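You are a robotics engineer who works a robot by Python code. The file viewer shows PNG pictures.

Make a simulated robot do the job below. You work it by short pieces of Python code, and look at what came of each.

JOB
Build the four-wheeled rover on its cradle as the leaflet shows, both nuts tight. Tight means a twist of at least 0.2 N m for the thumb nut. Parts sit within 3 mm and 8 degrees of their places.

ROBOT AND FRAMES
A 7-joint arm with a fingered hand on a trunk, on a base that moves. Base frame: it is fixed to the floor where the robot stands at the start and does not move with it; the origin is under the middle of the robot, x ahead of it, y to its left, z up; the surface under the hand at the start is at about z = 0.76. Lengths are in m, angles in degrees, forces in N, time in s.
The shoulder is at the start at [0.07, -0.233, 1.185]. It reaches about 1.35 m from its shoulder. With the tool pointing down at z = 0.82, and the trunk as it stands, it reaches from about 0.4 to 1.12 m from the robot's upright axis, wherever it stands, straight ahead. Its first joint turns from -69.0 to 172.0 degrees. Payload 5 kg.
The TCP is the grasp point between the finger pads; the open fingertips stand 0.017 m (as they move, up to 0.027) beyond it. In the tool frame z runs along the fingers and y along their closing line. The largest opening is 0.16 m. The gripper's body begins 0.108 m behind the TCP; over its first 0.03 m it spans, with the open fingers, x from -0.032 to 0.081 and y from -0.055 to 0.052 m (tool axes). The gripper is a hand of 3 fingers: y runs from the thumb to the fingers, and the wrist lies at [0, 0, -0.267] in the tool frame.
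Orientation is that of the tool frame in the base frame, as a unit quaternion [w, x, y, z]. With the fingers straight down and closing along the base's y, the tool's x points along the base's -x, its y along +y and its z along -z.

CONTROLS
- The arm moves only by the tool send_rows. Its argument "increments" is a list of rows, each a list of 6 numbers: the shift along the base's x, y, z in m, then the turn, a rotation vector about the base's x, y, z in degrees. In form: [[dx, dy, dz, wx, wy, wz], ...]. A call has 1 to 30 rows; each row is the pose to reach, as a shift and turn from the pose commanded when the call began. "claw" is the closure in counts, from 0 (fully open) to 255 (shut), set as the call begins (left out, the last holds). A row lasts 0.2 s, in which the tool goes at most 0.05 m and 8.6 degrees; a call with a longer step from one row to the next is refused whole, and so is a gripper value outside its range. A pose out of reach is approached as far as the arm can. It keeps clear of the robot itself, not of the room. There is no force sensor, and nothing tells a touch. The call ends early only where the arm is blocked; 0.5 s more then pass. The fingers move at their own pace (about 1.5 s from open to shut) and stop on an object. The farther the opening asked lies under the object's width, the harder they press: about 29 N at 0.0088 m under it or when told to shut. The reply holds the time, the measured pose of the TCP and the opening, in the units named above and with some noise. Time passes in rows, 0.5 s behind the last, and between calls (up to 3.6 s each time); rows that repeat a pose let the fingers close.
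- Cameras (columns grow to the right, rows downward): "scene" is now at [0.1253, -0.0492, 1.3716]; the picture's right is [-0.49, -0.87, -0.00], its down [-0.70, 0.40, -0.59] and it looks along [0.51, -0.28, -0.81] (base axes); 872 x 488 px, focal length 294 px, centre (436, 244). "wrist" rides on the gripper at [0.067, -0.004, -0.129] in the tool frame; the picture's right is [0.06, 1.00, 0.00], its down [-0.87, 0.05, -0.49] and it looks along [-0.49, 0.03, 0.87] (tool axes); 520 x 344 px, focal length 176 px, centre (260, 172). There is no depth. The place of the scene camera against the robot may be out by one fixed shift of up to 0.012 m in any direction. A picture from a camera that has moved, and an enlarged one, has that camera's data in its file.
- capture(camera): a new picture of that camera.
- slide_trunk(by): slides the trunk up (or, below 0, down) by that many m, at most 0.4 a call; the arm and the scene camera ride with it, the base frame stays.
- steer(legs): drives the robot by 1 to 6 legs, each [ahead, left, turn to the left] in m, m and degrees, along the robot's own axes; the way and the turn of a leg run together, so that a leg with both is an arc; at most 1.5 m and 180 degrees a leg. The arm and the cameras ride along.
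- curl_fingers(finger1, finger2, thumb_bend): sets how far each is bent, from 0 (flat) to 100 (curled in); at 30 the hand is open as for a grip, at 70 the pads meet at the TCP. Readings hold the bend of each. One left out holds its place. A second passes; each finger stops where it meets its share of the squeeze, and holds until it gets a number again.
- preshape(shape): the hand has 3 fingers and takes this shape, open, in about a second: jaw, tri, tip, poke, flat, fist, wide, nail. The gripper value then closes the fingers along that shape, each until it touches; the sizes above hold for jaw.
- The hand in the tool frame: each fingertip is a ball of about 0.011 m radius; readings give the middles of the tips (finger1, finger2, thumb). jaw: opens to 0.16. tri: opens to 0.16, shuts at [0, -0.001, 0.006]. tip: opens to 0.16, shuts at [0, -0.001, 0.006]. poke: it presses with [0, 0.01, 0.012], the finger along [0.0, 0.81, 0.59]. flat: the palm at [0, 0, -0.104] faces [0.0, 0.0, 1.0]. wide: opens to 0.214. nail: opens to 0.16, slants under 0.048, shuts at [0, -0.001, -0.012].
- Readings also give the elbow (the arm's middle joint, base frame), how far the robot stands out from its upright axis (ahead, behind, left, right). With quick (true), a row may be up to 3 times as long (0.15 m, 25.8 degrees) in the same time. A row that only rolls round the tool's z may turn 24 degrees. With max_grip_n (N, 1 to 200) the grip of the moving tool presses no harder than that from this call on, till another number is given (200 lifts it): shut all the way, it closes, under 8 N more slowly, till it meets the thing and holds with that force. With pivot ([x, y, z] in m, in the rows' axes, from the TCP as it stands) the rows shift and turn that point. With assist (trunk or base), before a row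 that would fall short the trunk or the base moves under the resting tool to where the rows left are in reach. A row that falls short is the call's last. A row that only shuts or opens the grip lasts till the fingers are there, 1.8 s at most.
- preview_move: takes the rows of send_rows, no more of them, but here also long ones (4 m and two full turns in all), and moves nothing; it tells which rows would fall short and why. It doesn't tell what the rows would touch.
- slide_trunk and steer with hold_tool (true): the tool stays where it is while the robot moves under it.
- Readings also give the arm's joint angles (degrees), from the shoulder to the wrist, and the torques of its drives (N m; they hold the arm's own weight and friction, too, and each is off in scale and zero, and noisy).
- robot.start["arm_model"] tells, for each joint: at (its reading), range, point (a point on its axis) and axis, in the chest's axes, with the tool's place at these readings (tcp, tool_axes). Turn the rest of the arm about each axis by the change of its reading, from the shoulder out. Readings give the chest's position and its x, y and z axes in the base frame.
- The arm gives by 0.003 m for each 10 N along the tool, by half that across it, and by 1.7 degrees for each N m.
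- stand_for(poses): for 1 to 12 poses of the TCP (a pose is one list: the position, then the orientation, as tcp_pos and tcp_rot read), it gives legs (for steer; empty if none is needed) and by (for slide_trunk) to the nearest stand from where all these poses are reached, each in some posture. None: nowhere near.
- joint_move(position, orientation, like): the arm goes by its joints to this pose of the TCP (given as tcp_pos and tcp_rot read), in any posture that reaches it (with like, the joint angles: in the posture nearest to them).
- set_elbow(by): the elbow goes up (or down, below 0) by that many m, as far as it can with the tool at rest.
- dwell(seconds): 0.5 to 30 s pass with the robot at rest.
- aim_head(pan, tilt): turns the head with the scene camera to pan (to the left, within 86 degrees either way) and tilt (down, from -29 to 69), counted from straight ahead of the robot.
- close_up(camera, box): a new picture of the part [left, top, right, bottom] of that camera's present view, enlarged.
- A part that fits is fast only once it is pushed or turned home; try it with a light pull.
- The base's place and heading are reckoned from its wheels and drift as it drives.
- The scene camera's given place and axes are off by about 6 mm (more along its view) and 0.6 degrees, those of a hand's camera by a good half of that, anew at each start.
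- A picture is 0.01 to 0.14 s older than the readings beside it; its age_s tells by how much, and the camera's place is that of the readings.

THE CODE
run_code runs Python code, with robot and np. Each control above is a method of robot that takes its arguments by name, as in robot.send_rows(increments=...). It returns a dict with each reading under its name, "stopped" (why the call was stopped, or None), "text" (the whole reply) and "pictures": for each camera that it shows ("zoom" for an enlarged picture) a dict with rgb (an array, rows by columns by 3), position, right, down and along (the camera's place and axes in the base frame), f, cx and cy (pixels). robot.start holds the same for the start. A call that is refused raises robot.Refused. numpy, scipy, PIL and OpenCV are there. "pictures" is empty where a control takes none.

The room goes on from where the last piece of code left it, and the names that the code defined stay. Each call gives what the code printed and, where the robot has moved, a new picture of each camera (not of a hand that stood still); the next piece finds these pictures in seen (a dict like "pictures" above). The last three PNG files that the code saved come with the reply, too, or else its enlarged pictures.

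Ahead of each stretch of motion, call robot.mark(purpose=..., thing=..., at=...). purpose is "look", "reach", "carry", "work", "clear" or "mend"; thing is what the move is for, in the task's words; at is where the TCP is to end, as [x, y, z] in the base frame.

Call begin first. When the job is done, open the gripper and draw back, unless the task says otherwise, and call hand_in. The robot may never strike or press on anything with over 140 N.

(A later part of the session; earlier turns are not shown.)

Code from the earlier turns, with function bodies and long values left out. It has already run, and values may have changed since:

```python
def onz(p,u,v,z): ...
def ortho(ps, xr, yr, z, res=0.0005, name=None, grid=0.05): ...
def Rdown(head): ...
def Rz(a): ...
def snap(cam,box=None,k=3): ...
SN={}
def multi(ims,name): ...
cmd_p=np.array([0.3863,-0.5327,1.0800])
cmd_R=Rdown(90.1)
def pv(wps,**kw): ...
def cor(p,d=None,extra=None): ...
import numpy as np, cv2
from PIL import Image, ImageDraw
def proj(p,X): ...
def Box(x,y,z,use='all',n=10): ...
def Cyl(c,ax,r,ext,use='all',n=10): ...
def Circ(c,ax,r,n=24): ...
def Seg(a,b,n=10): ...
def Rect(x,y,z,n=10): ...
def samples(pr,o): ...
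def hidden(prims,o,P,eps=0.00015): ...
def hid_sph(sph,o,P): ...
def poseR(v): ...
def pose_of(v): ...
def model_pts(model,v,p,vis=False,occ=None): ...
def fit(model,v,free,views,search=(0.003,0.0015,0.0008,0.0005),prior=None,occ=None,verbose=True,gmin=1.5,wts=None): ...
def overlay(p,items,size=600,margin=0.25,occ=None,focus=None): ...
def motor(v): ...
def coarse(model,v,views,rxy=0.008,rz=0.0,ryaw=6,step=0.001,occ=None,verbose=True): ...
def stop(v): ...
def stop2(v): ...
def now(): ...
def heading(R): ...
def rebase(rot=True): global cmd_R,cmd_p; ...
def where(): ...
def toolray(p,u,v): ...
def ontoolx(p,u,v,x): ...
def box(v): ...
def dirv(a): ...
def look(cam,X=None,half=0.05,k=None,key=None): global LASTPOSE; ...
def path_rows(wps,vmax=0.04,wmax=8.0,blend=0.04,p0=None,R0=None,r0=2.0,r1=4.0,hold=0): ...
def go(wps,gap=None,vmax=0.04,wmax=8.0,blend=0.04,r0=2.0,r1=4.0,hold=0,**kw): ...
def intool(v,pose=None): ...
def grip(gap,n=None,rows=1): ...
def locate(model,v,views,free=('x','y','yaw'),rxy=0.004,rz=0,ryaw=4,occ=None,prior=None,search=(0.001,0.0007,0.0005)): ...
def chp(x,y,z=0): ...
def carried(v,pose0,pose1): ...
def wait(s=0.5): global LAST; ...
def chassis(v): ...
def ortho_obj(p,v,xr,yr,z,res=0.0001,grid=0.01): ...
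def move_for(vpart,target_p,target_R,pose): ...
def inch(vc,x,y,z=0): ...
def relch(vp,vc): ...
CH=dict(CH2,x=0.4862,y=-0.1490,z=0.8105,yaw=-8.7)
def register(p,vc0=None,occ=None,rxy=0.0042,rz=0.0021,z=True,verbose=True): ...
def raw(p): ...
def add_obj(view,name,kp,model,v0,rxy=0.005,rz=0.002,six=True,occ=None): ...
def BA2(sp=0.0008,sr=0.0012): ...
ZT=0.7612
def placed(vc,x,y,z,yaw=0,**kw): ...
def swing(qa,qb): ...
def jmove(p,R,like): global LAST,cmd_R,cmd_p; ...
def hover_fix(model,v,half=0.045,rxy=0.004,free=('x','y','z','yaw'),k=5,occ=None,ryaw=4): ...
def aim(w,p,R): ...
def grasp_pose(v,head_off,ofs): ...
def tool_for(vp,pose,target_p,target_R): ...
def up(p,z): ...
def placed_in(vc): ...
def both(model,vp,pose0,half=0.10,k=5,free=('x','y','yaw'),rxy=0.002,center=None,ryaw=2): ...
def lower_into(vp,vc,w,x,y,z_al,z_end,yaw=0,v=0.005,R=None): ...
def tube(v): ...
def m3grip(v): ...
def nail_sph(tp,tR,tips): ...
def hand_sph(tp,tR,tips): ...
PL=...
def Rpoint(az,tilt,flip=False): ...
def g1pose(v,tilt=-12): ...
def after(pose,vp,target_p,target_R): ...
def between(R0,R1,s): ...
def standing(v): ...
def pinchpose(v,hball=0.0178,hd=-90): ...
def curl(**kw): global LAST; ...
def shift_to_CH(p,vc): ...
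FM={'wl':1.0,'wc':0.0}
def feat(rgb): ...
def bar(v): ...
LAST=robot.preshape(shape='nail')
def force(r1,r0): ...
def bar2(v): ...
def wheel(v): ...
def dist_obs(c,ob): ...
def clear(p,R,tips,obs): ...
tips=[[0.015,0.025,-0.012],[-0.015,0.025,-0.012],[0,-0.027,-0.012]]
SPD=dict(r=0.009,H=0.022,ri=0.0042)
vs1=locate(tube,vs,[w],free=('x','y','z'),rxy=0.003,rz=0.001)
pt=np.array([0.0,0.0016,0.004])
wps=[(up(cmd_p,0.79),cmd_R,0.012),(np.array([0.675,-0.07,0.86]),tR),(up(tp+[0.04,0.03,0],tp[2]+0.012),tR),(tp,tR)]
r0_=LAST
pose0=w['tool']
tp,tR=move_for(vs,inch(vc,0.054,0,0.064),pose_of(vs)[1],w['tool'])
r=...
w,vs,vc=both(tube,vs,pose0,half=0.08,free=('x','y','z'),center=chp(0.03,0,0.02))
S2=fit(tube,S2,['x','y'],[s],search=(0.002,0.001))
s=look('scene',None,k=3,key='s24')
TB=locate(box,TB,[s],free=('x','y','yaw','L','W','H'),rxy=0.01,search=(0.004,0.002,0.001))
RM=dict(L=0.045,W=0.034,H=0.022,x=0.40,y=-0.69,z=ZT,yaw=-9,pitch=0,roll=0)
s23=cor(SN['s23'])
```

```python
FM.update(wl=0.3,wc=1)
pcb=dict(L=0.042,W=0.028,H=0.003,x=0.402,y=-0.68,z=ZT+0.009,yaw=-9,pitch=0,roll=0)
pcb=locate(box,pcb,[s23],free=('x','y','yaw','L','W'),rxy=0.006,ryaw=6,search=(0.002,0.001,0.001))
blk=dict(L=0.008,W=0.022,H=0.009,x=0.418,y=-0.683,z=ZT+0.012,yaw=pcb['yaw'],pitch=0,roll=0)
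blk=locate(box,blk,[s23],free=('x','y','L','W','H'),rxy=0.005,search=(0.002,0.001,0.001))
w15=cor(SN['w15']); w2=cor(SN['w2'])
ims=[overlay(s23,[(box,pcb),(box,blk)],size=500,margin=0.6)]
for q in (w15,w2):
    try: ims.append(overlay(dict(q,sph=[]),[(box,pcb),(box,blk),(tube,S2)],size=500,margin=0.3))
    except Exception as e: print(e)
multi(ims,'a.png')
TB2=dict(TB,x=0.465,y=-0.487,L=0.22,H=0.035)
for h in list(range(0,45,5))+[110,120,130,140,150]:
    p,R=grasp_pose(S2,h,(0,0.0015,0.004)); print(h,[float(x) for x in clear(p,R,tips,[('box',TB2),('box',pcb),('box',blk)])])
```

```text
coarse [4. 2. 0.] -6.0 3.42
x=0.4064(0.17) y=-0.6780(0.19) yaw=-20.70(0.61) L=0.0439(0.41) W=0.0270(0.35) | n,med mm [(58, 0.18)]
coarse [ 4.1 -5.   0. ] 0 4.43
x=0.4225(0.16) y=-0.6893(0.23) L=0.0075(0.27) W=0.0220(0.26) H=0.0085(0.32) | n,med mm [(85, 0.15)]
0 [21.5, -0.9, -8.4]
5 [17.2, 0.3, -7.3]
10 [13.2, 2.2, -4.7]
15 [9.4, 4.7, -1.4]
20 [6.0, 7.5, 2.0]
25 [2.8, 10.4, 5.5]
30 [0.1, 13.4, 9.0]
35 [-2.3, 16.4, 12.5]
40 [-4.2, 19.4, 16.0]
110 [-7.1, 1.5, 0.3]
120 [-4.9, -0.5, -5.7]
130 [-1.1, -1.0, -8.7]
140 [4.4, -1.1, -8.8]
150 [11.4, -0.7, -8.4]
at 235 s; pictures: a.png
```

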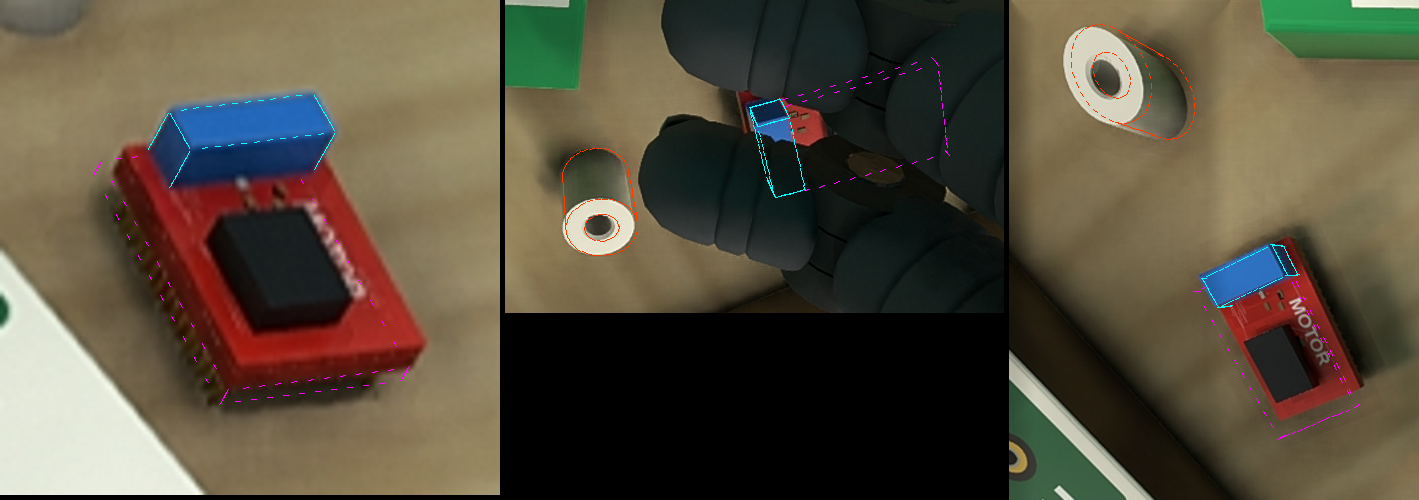

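```python
robot.mark(purpose='clear',thing='first spacer',at=[float(x) for x in up(cmd_p,0.89)])
r=grip(0.029)
p,R=grasp_pose(S2,23,(0,0.0015,0.004))
robot.mark(purpose='reach',thing='second spacer',at=[float(x) for x in p])
wps=[(up(cmd_p,0.90),cmd_R,0.025),(np.array([0.47,-0.62,0.885]),between(cmd_R,R,0.95)),(up(p,0.85),R),(up(p,0.80),R,0.02)]
rr=pv(wps)
if 'every row' in rr['text']:
    r=go(wps,vmax=0.045,blend=0.025)
    FM.update(wl=1,wc=0.5)
    w=look('wrist',np.array([pose_of(S2)[0],pose_of(pcb)[0]])+[0,0,0.01],0.04,k=6,key='w25')
    vs=locate(tube,S2,[w],free=('x','y','z'),rxy=0.004,prior=dict(z=0.001))
    print(intool(vs,w['tool'])[0]*1000)
    multi([overlay(w,[(tube,vs),(box,blk),(box,pcb)],size=900,margin=0.4)],'a.png')
```

```text
t 236.3 tcp [0.5402, -0.1619, 0.8346] err mm [ 0.  -0.6 -1.6] deg [ 0.17  0.07 -0.08] gap 0.0268 [67.0, 68.0, 53.0] [[0.0152, 0.0256, -0.0109], [-0.015, 0.0249, -0.0115], [0.0001, -0.0271, -0.0129]]
   q [91.8, 49.3, -116.2, 117.3, -67.1, -10.1, 63.6] tq [41.48, -0.36, 13.1, 5.77, 0.13, -0.24, -0.22] chest [-0.0724, 0.113, 1.3717]
22 every row is in reach
t 240.8 tcp [0.467, -0.7021, 0.8004] err mm [ 0.4 -0.5  0.4] deg [-0.06  0.32  0.1 ] gap 0.0269 [67.0, 68.0, 53.0] [[0.0152, 0.0256, -0.0109], [-0.015, 0.0249, -0.0115], [0.0001, -0.0271, -0.0129]]
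   q [91.7, 83.6, -119.0, 86.4, -62.8, 1.4, 70.0] tq [21.64, -0.41, 14.07, 2.39, 0.11, -0.35, -0.17] chest [-0.0749, 0.1104, 1.3753]
coarse [0.2 0.2 0. ] 0 4.18
x=0.4688(0.12) y=-0.7016(0.24) z=0.7590(0.59) | n,med mm [(80, 0.02)]
[-0.2897  1.9426 40.1484]
at 241 s; pictures: scene, wrist, a.png
```

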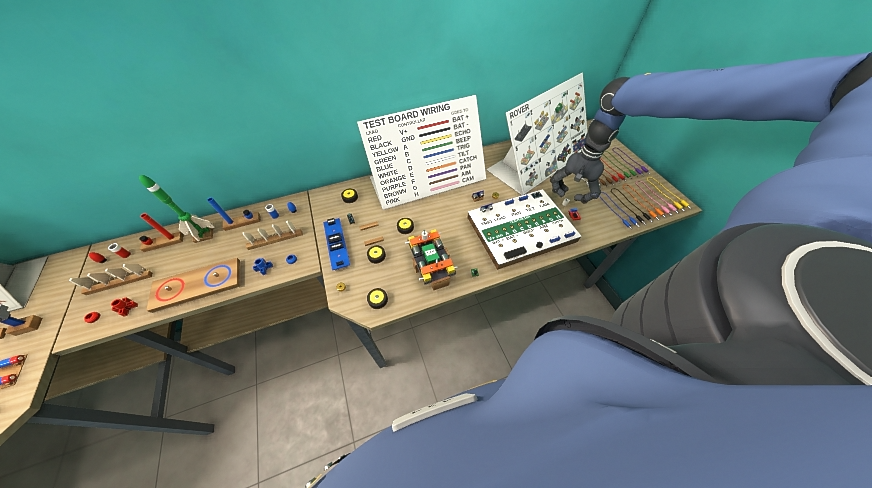

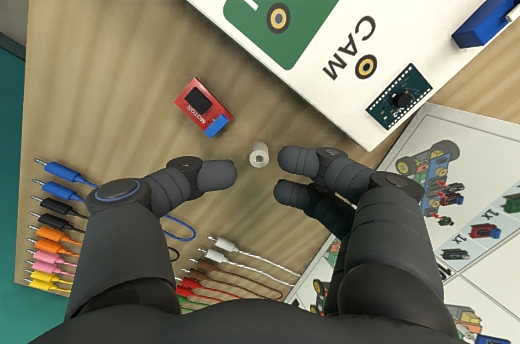

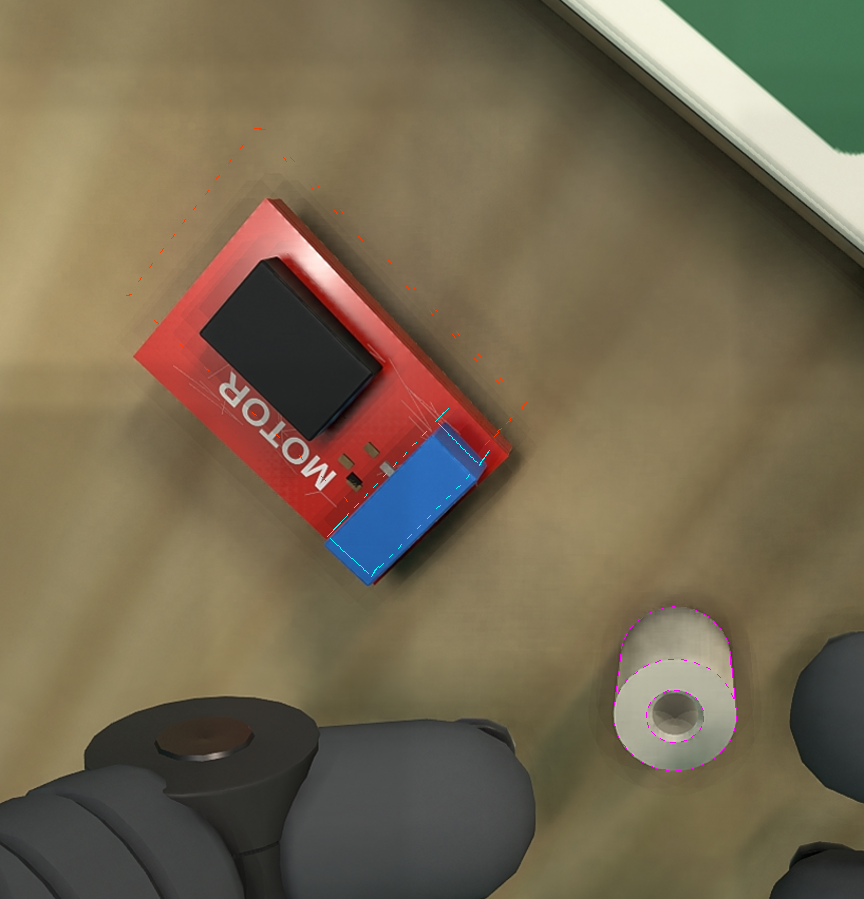

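```python
wf=look('wrist',None,k=6,key='w26')
im=Image.fromarray(wf['rgb']); im.crop((2200,560,3120,1800)).save('a.png')
s=snap('scene',[500,65,600,200],6); SN['s26']=s
Image.fromarray(s['rgb']).resize((1200,1620),Image.BICUBIC).save('b.png')
ortho(wf,(0.40,0.60),(-0.76,-0.56),0.796,0.0003,name='c.png',grid=0.02)
```

```text
at 241 s; pictures: a.png, b.png, c.png
```

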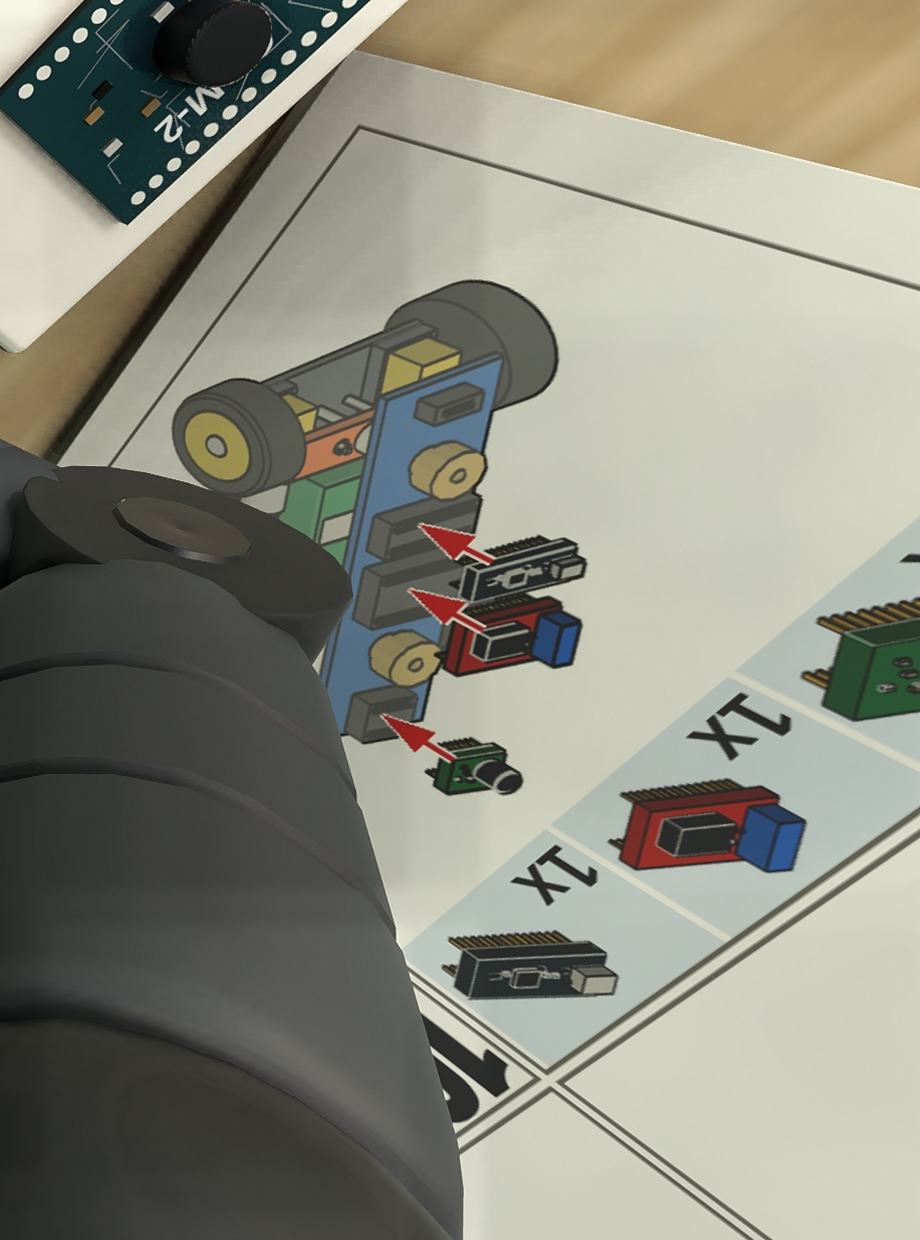

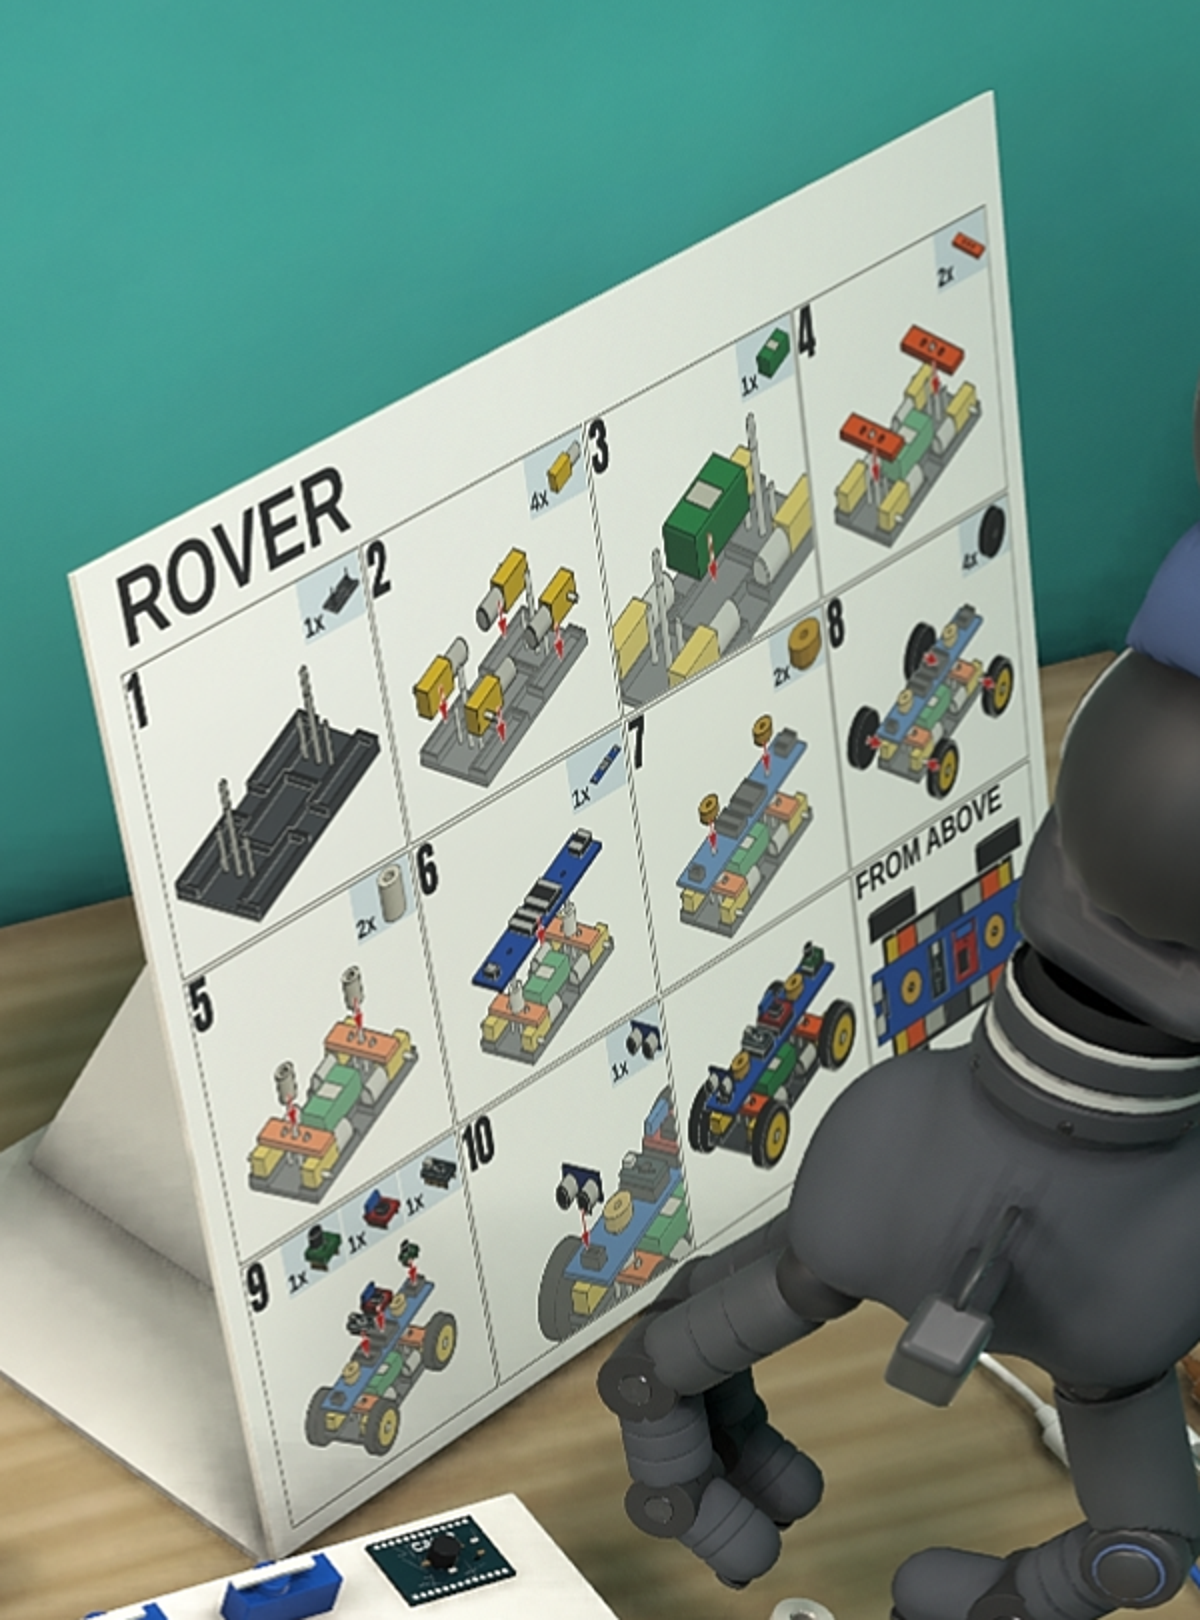

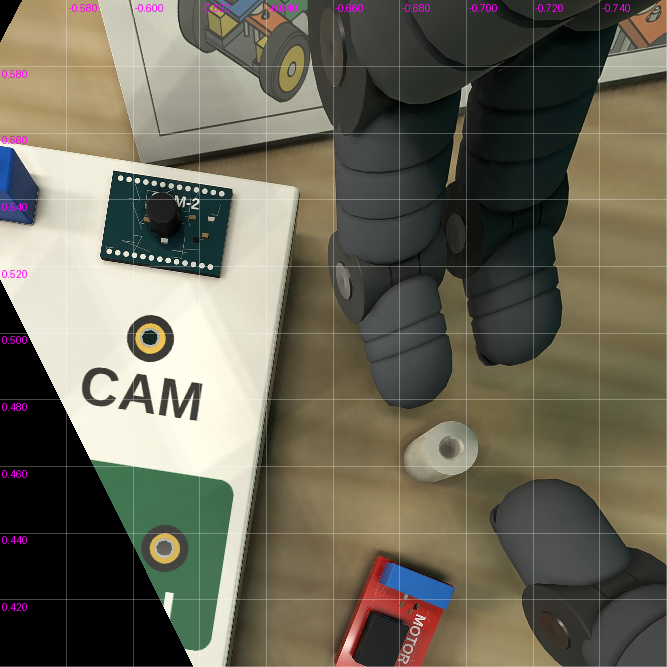

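```python
R=Rdown(23); p=pose_of(vs)[0]-R@np.array([0,0.0015,0.004])
tp,tR=aim(w,p,R); print(tp-cmd_p)
r0_=LAST
r=go([(tp+[0,0,0.02],tR,0.012),(tp,tR,0.008)],blend=0.004,r0=1,r1=2)
print(force(r,r0_))
r=grip(0.005,5)
w=look('wrist',pose_of(vs)[0]+[0,0,0.01],0.035,k=6)
vs=locate(tube,vs,[w],free=('x','y','z'),rxy=0.003,rz=0.001)
pt=intool(vs,w['tool'])[0]; print(pt*1000)
overlay(w,[(tube,vs)],size=500,margin=1.2).save('b.png')
if abs(pt[0])<0.0015 and abs(pt[1]-0.0016)<0.002 and LAST['finger_gap']<0.009:
    pose0=w['tool']
    robot.mark(purpose='carry',thing='second spacer',at=[float(x) for x in chp(-0.054,0,0.025)])
    tp,tR=move_for(vs,chp(-0.054,0,0.069),Rz(0),pose0)
    wps=[(up(cmd_p,0.80),cmd_R,0.012),(up(cmd_p+[0,0.005,0],0.875),tR,0.03),(up(tp+[0.0,-0.05,0],tp[2]+0.012),tR),(tp,tR)]
    r=go(wps,vmax=0.042,r0=1,r1=5,blend=0.025)
    w,vs,vc=both(tube,vs,pose0,half=0.09,k=6,free=('x','y','z'),center=chp(-0.01,0,0.03))
    overlay(w,[(tube,vs),(chassis,vc)],size=1100,occ=PL).save('a.png')
```

```text
[ 0.0004 -0.0002 -0.0362]
t 242.4 tcp [0.4671, -0.7014, 0.7645] err mm [0.  0.3 0.7] deg [-0.12  0.27  0.03] gap 0.0269 [67.0, 68.0, 53.0] [[0.0152, 0.0256, -0.0109], [-0.015, 0.0249, -0.0115], [0.0001, -0.0271, -0.0129]]
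   q [87.9, 81.9, -119.6, 84.6, -58.3, 2.1, 70.4] tq [23.58, 2.77, 13.12, 1.96, 0.2, -0.38, -0.15] chest [-0.0748, 0.1104, 1.3753]
[ 0.79  1.16 -0.32 -0.25  0.33  0.02]
t 243.7 tcp [0.4672, -0.7015, 0.7646] err mm [0.1 0.2 0.8] deg [-0.12  0.27  0.03] gap 0.0078 [73.0, 74.0, 58.0] [[0.0151, 0.0129, -0.0127], [-0.0153, 0.0134, -0.0119], [-0.0005, -0.0175, -0.0142]]
   q [87.9, 81.9, -119.6, 84.7, -58.3, 2.1, 70.4] tq [22.44, 2.23, 13.01, 1.09, 0.08, -0.26, -0.15] chest [-0.0748, 0.1104, 1.3753]
coarse [-0.2 -0.2 -0.3] 0 4.79
x=0.4683(0.17) y=-0.7006(0.31) z=0.7608(0.57) | n,med mm [(53, 0.03)]
[-0.4142  2.072   3.6276]
t 248.6 tcp [0.4304, -0.142, 0.8847] err mm [-0.8 -0.5  1.1] deg [ 0.04 -0.11 -0.06] gap 0.0046 [73.0, 74.0, 59.0] [[0.0144, 0.0115, -0.0109], [-0.0154, 0.0118, -0.0105], [0.0002, -0.0165, -0.0133]]
   q [93.7, 52.0, -115.5, 133.4, -71.6, -14.0, 145.6] tq [35.67, -1.87, 11.78, 6.31, 0.07, -0.2, -0.08] chest [-0.0744, 0.1135, 1.3754]
coarse [0.1 0.8 0. ] 0 4.81
x=0.4341(0.17) y=-0.1400(0.32) z=0.8795(0.59) | n,med mm [(47, 0.03)]
coarse [1.4 0.7 0.7] 0 4.0
x=0.4871(0.07) y=-0.1484(0.06) z=0.8124(0.25) yaw=-9.12(0.06) | n,med mm [(90, 0.08)]
part in chassis [-53.6   -0.09  67.13] [ 8.96 -0.33  0.37] in tool [-0.3   2.16  4.81]
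at 249 s; pictures: scene, wrist, b.png, a.png
```

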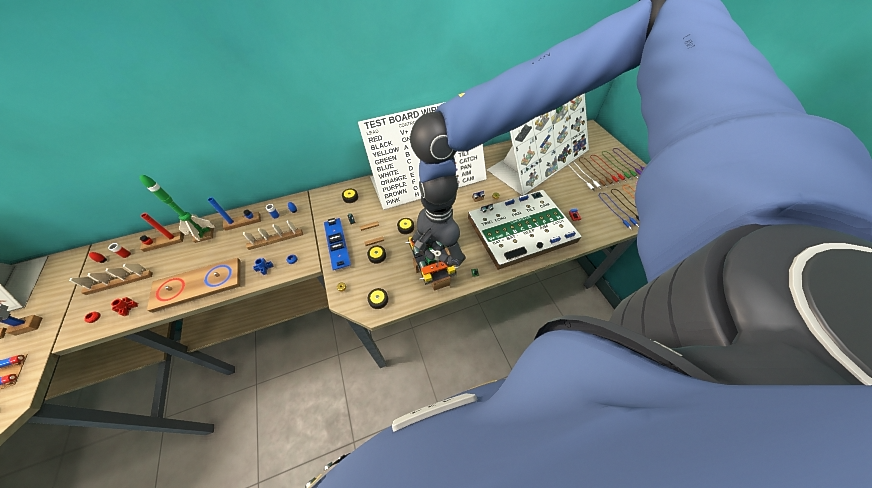

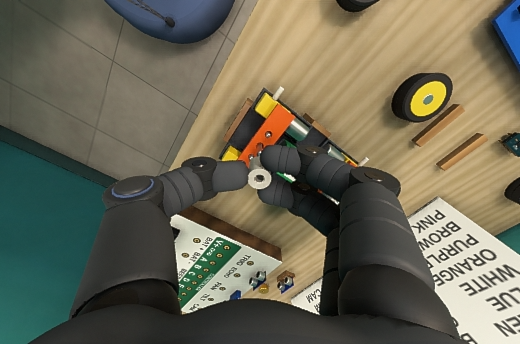

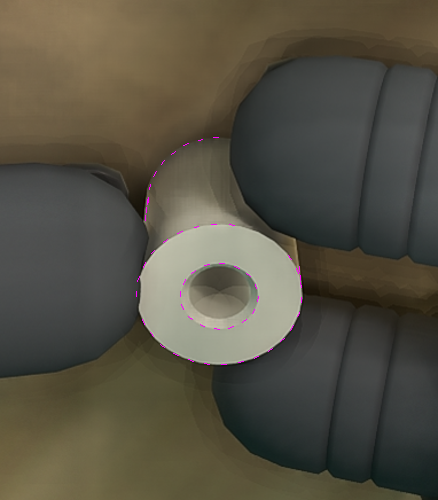

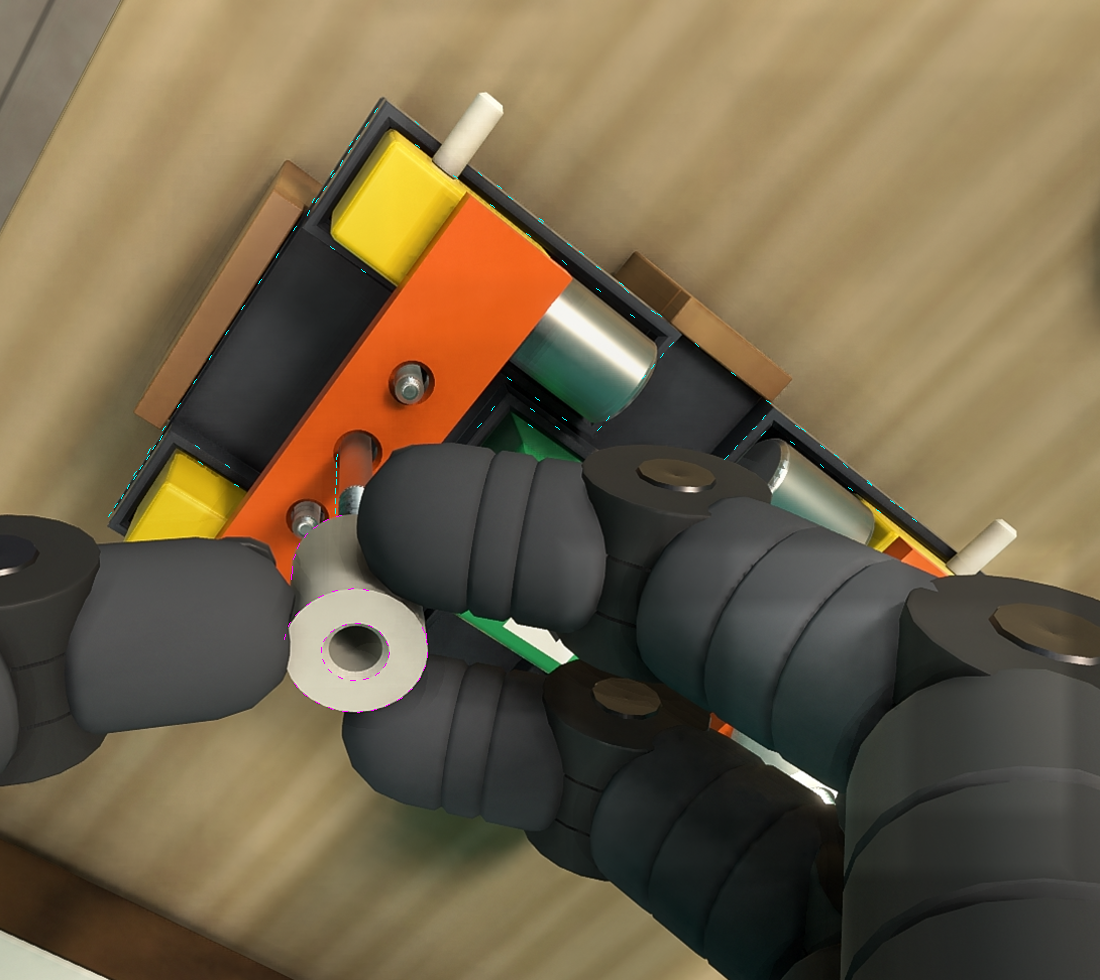

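```python
def asm(v):
    o=chassis(v)
    for sx in (1,-1):
        o+=[Box((sx*0.054-0.011,sx*0.054+0.011),(-0.046,0.046),(v.get('bz',0.0142),v.get('bz',0.0142)+0.006),n=14)]
        for sy in (1,-1): o+=[Circ((sx*0.054,sy*0.016,v['ph']),2,0.0015,10)]
    return o
PLM=PL[:5]
for m,oc in ((chassis,PL),(asm,PLM)):
  for dz in (-0.002,0,0.002):
    v=dict(vc,z=vc['z']+dz,bz=0.0142); o=[(tube,vs)]+oc
    v=coarse(m,v,[w],rxy=0.002,rz=0,ryaw=0,step=0.0005,occ=o,verbose=False)
    v=fit(m,v,['x','y','z','yaw'],[w],search=(0.0007,0.0005,0.0004),occ=o)
    print(relch(vs,v)[0])
im=overlay(w,[(asm,v),(tube,vs)],size=1800,occ=PLM); im.crop((150,100,1300,1200)).save('a.png')
```

```text
x=0.4877(0.05) y=-0.1485(0.06) z=0.8114(0.26) yaw=-8.98(0.05) | n,med mm [(99, 0.06)]
[-54.3    0.09  68.11]
x=0.4871(0.07) y=-0.1484(0.06) z=0.8124(0.25) yaw=-9.12(0.06) | n,med mm [(90, 0.09)]
[-53.61  -0.08  67.15]
x=0.4866(0.06) y=-0.1482(0.06) z=0.8136(0.25) yaw=-8.98(0.06) | n,med mm [(97, 0.09)]
[-53.13  -0.02  65.88]
x=0.4880(0.06) y=-0.1484(0.06) z=0.8109(0.33) yaw=-9.29(0.05) | n,med mm [(176, 0.1)]
[-54.52  -0.37  68.63]
x=0.4875(0.06) y=-0.1482(0.06) z=0.8138(0.37) yaw=-9.32(0.05) | n,med mm [(178, 0.12)]
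[-54.04  -0.5   65.75]
x=0.4875(0.05) y=-0.1475(0.10) z=0.8151(0.27) yaw=-9.39(0.08) | n,med mm [(153, 0.11)]
[-53.88  -1.26  64.38]
at 249 s; pictures: a.png
```

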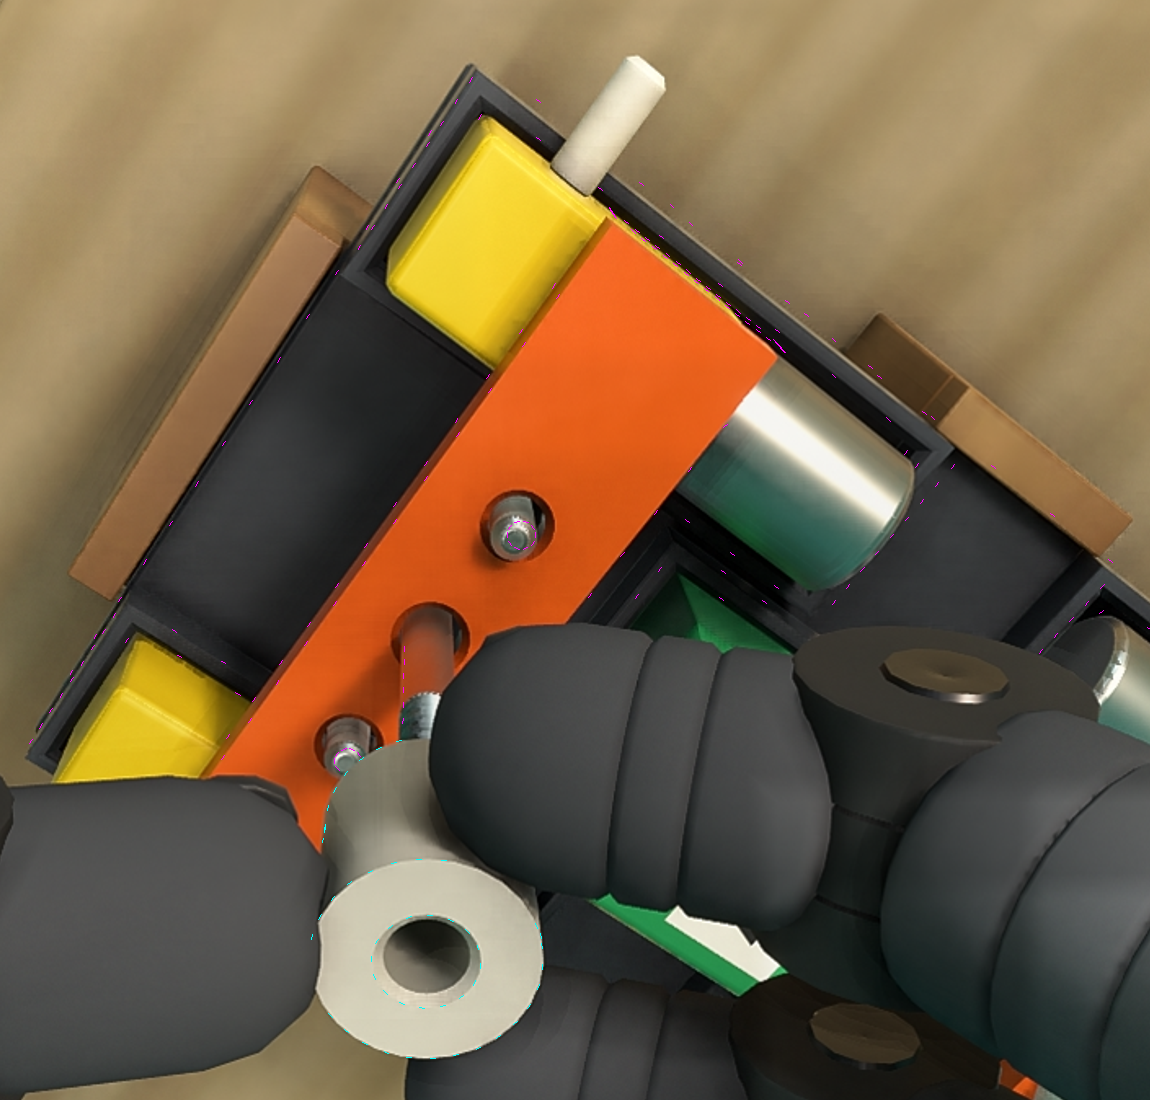

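```python
r0_=LAST; pose0=w['tool']; tp=cmd_p+[0.0003,0,-0.004]; tR=cmd_R
r=go([(tp,tR,0.004),(tp+[0,0,-0.012],tR,0.004),(tp+[0,0,-0.034],tR,0.008),(tp+[0,0,-0.0643+0.0213],tR,0.005)],blend=0.001,wmax=3,r0=1,r1=2)
print(force(r,r0_))
w=look('wrist',chp(-0.04,0,0.02),0.06,k=5)
Image.fromarray(w['rgb']).save('a.png')
s=look('scene',np.array([[0.61,0.11,0.78],[0.81,0.08,0.78]]),0.05,k=6,key='s27')
Image.fromarray(s['rgb']).resize((s['rgb'].shape[1]*2,s['rgb'].shape[0]*2),Image.BICUBIC).save('b.png')
ims=[]
for k in ('w1','w13','w18'):
    q=cor(SN[k]); print(k,q['position'],q['f'])
    try:
        uv=proj(q,np.array([[0.59,0.07,0.76],[0.59,0.15,0.8],[0.83,0.04,0.76],[0.83,0.12,0.8]])); print(uv)
        im=Image.fromarray(q['rgb']).crop((*(uv.min(0)-20).astype(int),*(uv.max(0)+20).astype(int))); im.thumbnail((800,800)); ims.append(im)
    except Exception as e: print(e)
multi(ims,'c.png')
```

```text
t 251.0 tcp [0.4318, -0.1408, 0.8356] err mm [ 0.3  0.7 -1. ] deg [ 0.04 -0.11 -0.06] gap 0.0045 [74.0, 74.0, 59.0] [[0.0144, 0.0115, -0.0109], [-0.0154, 0.0118, -0.0105], [0.0002, -0.0165, -0.0133]]
   q [88.9, 51.3, -116.4, 130.2, -69.0, -18.1, 142.7] tq [37.4, 0.5, 12.46, 7.28, 0.8, -0.51, -0.14] chest [-0.0739, 0.1139, 1.376]
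[-0.09 -1.   -1.5  -0.27  0.36 -0.05]
w1 [ 0.3168 -0.5345  1.2102] 882.0
[[1745.5803  789.7057]
 [1942.3906  835.3581]
 [1520.4497 1052.3155]
 [1669.4633 1103.0243]]
w13 [ 0.6364 -0.0061  0.9391] 705.6
[[1455.8909  117.9801]
 [2033.0202  194.4432]
 [1053.2684  924.0093]
 [1298.1975 1056.5068]]
w18 [ 0.4131 -0.5624  0.9389] 529.2
[[ 832.7891  264.0816]
 [ 821.5009  209.0696]
 [1034.434   275.0072]
 [1013.4622  220.8443]]
at 251 s; pictures: scene, wrist, a.png, b.png, c.png
```

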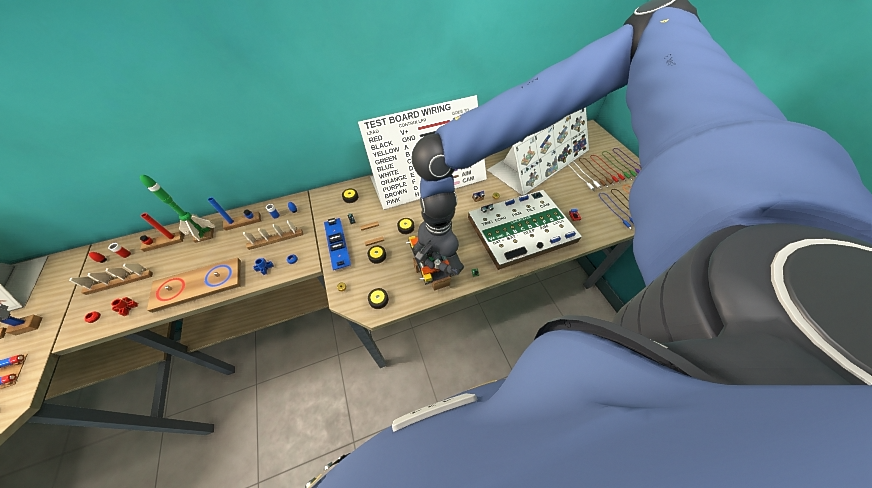

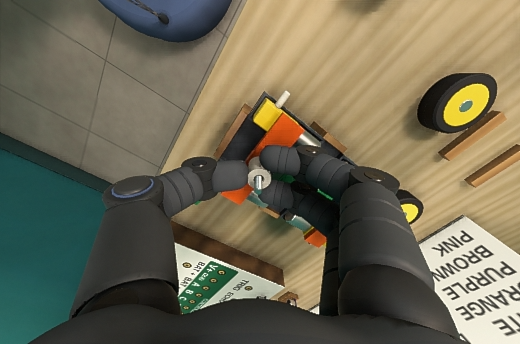

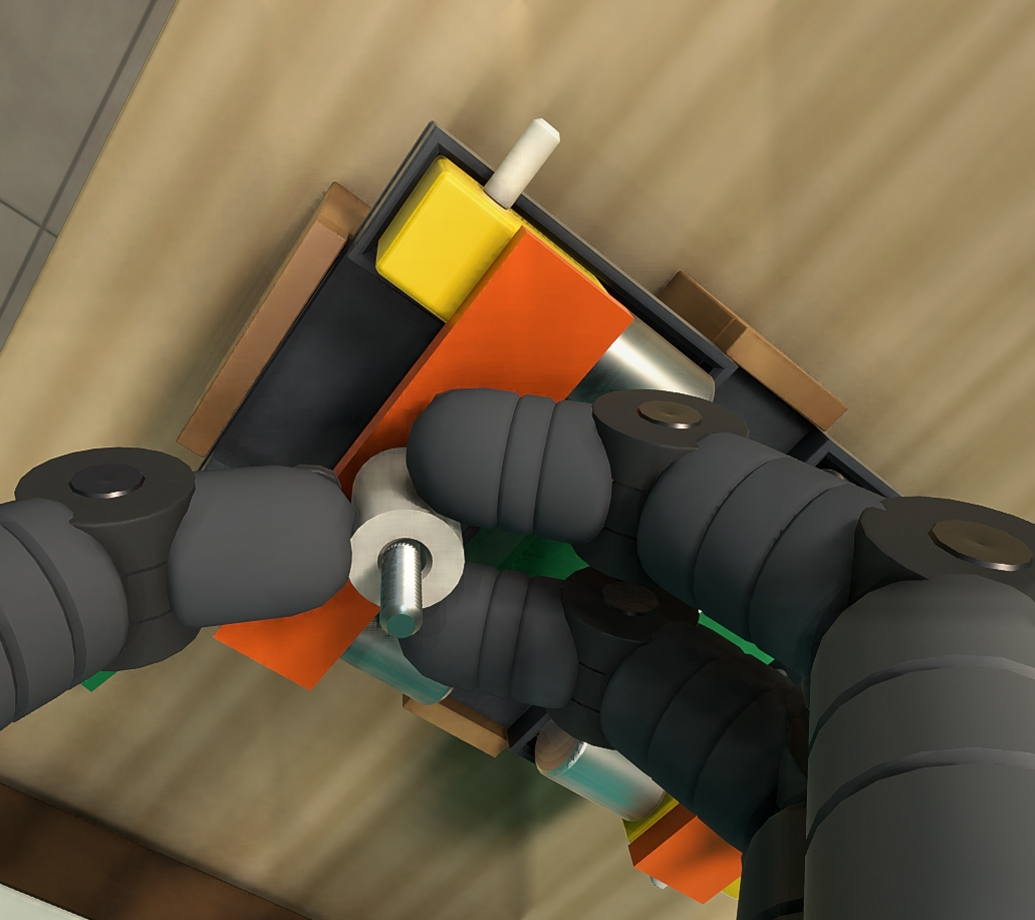

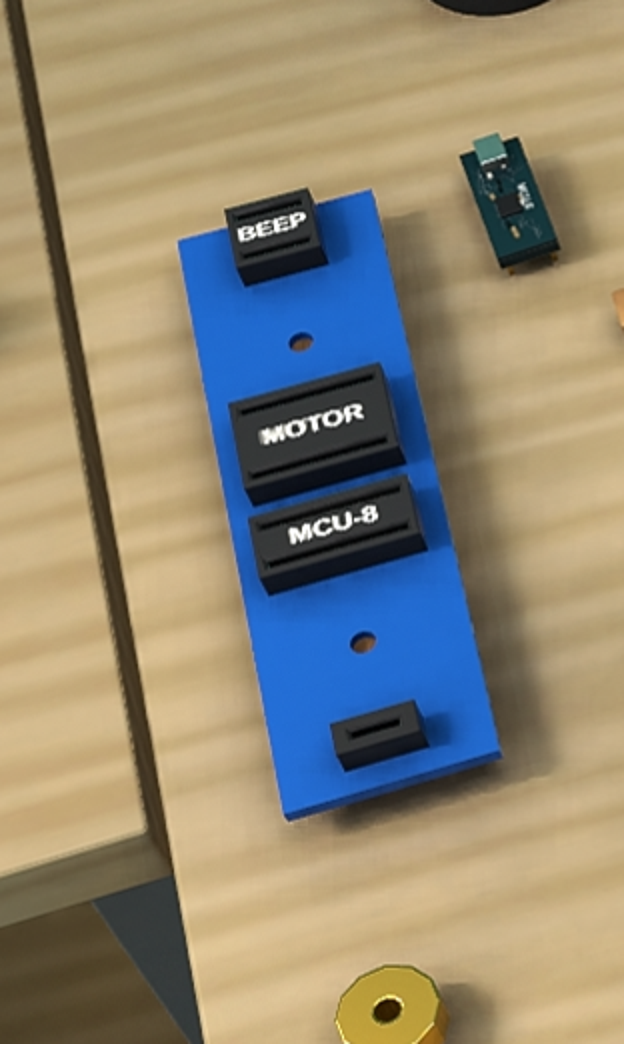

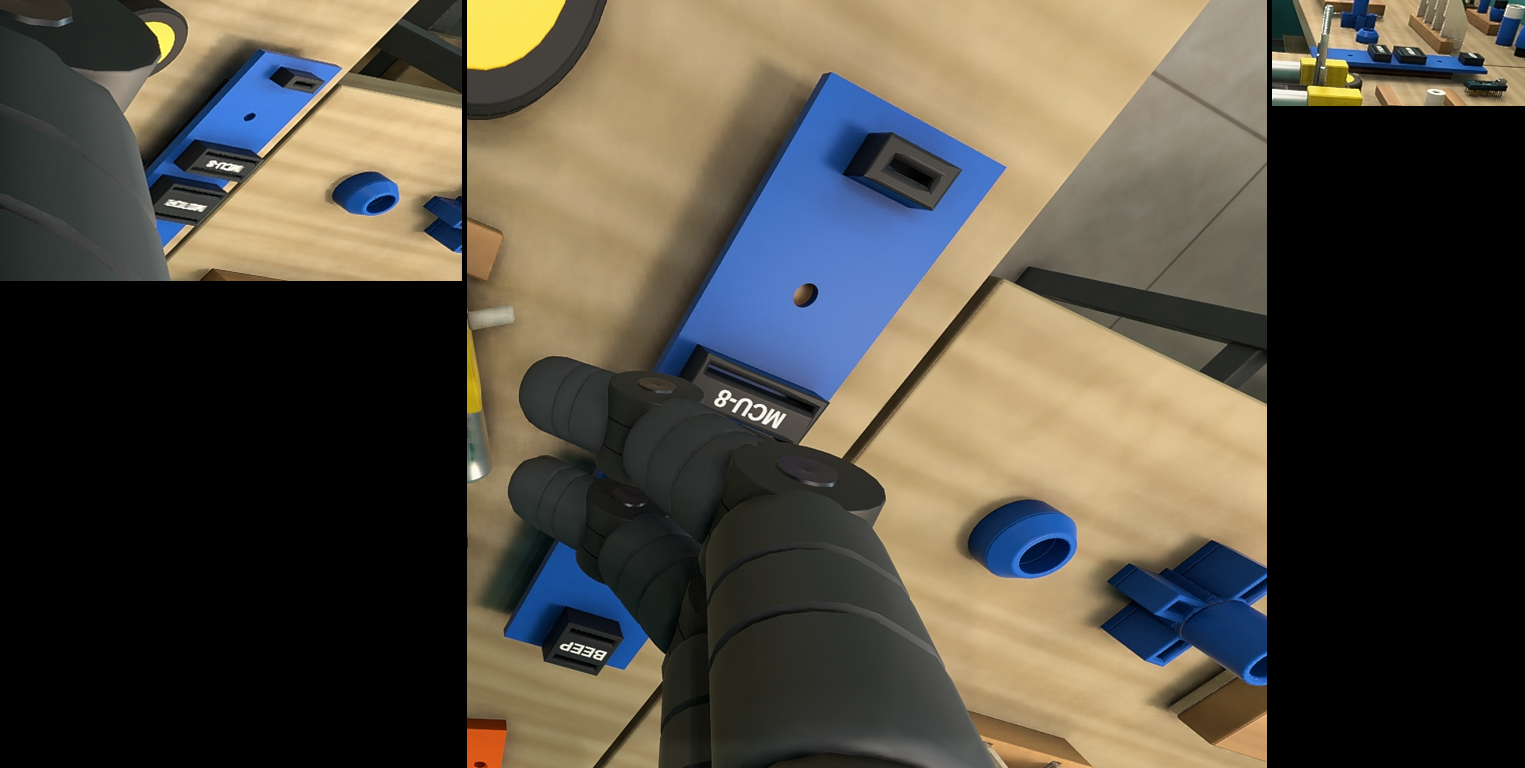

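```python
PL.append((tube,placed(CH,-0.054,0,0.0205,0,**SPD)))
def deck(v):
    T=v['T']; o=[Box((v['x0'],v['x1']),(-v['W']/2,v['W']/2),(0,T),n=20)]
    for sx in (1,-1): o.append(Circ((sx*0.054,0,T),2,v['hr'],16))
    for k in 'smrb':
        o.append(Box((v[k+'x']-v[k+'l']/2,v[k+'x']+v[k+'l']/2),(-v[k+'w']/2,v[k+'w']/2),(T,T+v['sh' if k=='s' else 'mh']),n=8))
    return o
s27=cor(SN['s27']); w13=cor(SN['w13']); w18=cor(SN['w18']); w22=cor(SN['w22'])
print(s27['rgb'].shape)
# rough from clicks
def cl(u,v_,z): return onz(s27,u/2,v_/2,z)
zt=0.777
h1=cl(363,642,zt); h2=cl(301,341,zt); print(h1,h2,np.linalg.norm(h1-h2))
c=(h1+h2)/2; yaw=np.degrees(np.arctan2(*(h2-h1)[1::-1])); Rd=Rz(yaw)
for n,(u,v_,z) in dict(c0=(286,810,zt),c1=(500,749,zt),c2=(372,190,zt),c3=(178,241,zt),s0=(336,742,zt+.01),s1=(418,700,zt+.01),m0=(258,568,zt+.01),m1=(411,475,zt+.01),r0=(243,479,zt+.01),r1=(384,363,zt+.01),b0=(236,260,zt+.01),b1=(309,188,zt+.01)).items():
    print(n,(Rd.T@(cl(u,v_,z)-c)*1000).round(1))
print(c,yaw)
```

```text
(522, 312, 3)
[0.6515 0.0966 0.777 ] [0.758  0.0789 0.777 ] 0.10798275879594668
c0 [-99.  27.   0.]
c1 [-99.7 -28.1   0. ]
c2 [103.1 -28.    0. ]
c3 [103.2  27.8   0. ]
s0 [-89.9  10.   10. ]
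s1 [-84.5 -12.   10. ]
m0 [-28.2  21.   10. ]
m1 [-11.7 -22.5  10. ]
r0 [ 2.7 20.5 10. ]
r1 [ 29.3 -22.   10. ]
b0 [80.9 11.4 10. ]
b1 [100.7 -12.2  10. ]
[0.7048 0.0878 0.777 ] -9.409765063869026
at 251 s; pictures: none, as the robot has not moved
```

```python
DK=dict(x=0.7048,y=0.0878,z=0.773,yaw=-9.4,pitch=0,roll=0,T=0.004,x0=-0.0995,x1=0.103,W=0.0555,hr=0.0036,
 sx=-0.086,sl=0.011,sw=0.022,mx=-0.019,ml=0.02,mw=0.043,rx=0.016,rl=0.028,rw=0.043,bx=0.091,bl=0.02,bw=0.024,sh=0.01,mh=0.01)
FM.update(wl=1,wc=1)
dims=['T','x0','x1','W','hr','sx','sl','sw','mx','ml','mw','rx','rl','rw','bx','bl','bw','sh','mh']
DK=fit(deck,DK,['x','y','yaw']+dims,[s27],search=(0.002,0.0015,0.001,0.0007))
v13=locate(deck,DK,[w13],free=('x','y','z','yaw'),rxy=0.004,rz=0.002,ryaw=2)
v13=fit(deck,v13,['x','y','z','yaw','T','hr','sx','sl','sw','sh','mh','W'],[w13],search=(0.001,0.0007,0.0005))
multi([overlay(s27,[(deck,DK)],size=1000,margin=0.1),overlay(w13,[(deck,v13)],size=1000,margin=0.1)],'a.png')
uv=proj(w18,np.array([0.705,0.088,0.775])); Image.fromarray(w18['rgb']).crop((int(uv[0]-140),int(uv[1]-50),int(uv[0]+140),int(uv[1]+50))).resize((1400,500),Image.BICUBIC).save('b.png')
```

```text
x=0.7047(0.28) y=0.0877(0.05) yaw=-9.33(0.03) T=0.0039(0.27) x0=-0.1001(0.23) x1=0.1033(0.31) W=0.0557(0.11) hr=0.0031(0.12) sx=-0.0891(0.33) sl=0.0064(0.36) sw=0.0216(0.25) mx=-0.0191(0.26) ml=0.0218(0.30) mw=0.0424(0.23) rx=0.0150(0.27) rl=0.0282(0.30) rw=0.0414(0.20) bx=0.0899(0.28) bl=0.0205(0.32) bw=0.0237(0.22) sh=0.0127(0.51) mh=0.0109(0.22) | n,med mm [(458, 0.13)]
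coarse [ 0.9 -0.5 -0.6] 0.0 4.46
x=0.7057(0.04) y=0.0871(0.06) z=0.7729(0.11) yaw=-9.41(0.04) | n,med mm [(167, 0.07)]
x=0.7057(0.04) y=0.0871(0.10) z=0.7726(0.30) yaw=-9.37(0.05) T=0.0042(0.29) hr=0.0034(0.12) sx=-0.0885(0.08) sl=0.0059(0.11) sw=0.0215(0.27) sh=0.0152(0.28) mh=0.0107(0.26) W=0.0559(0.17) | n,med mm [(192, 0.04)]
at 251 s; pictures: a.png, b.png
```

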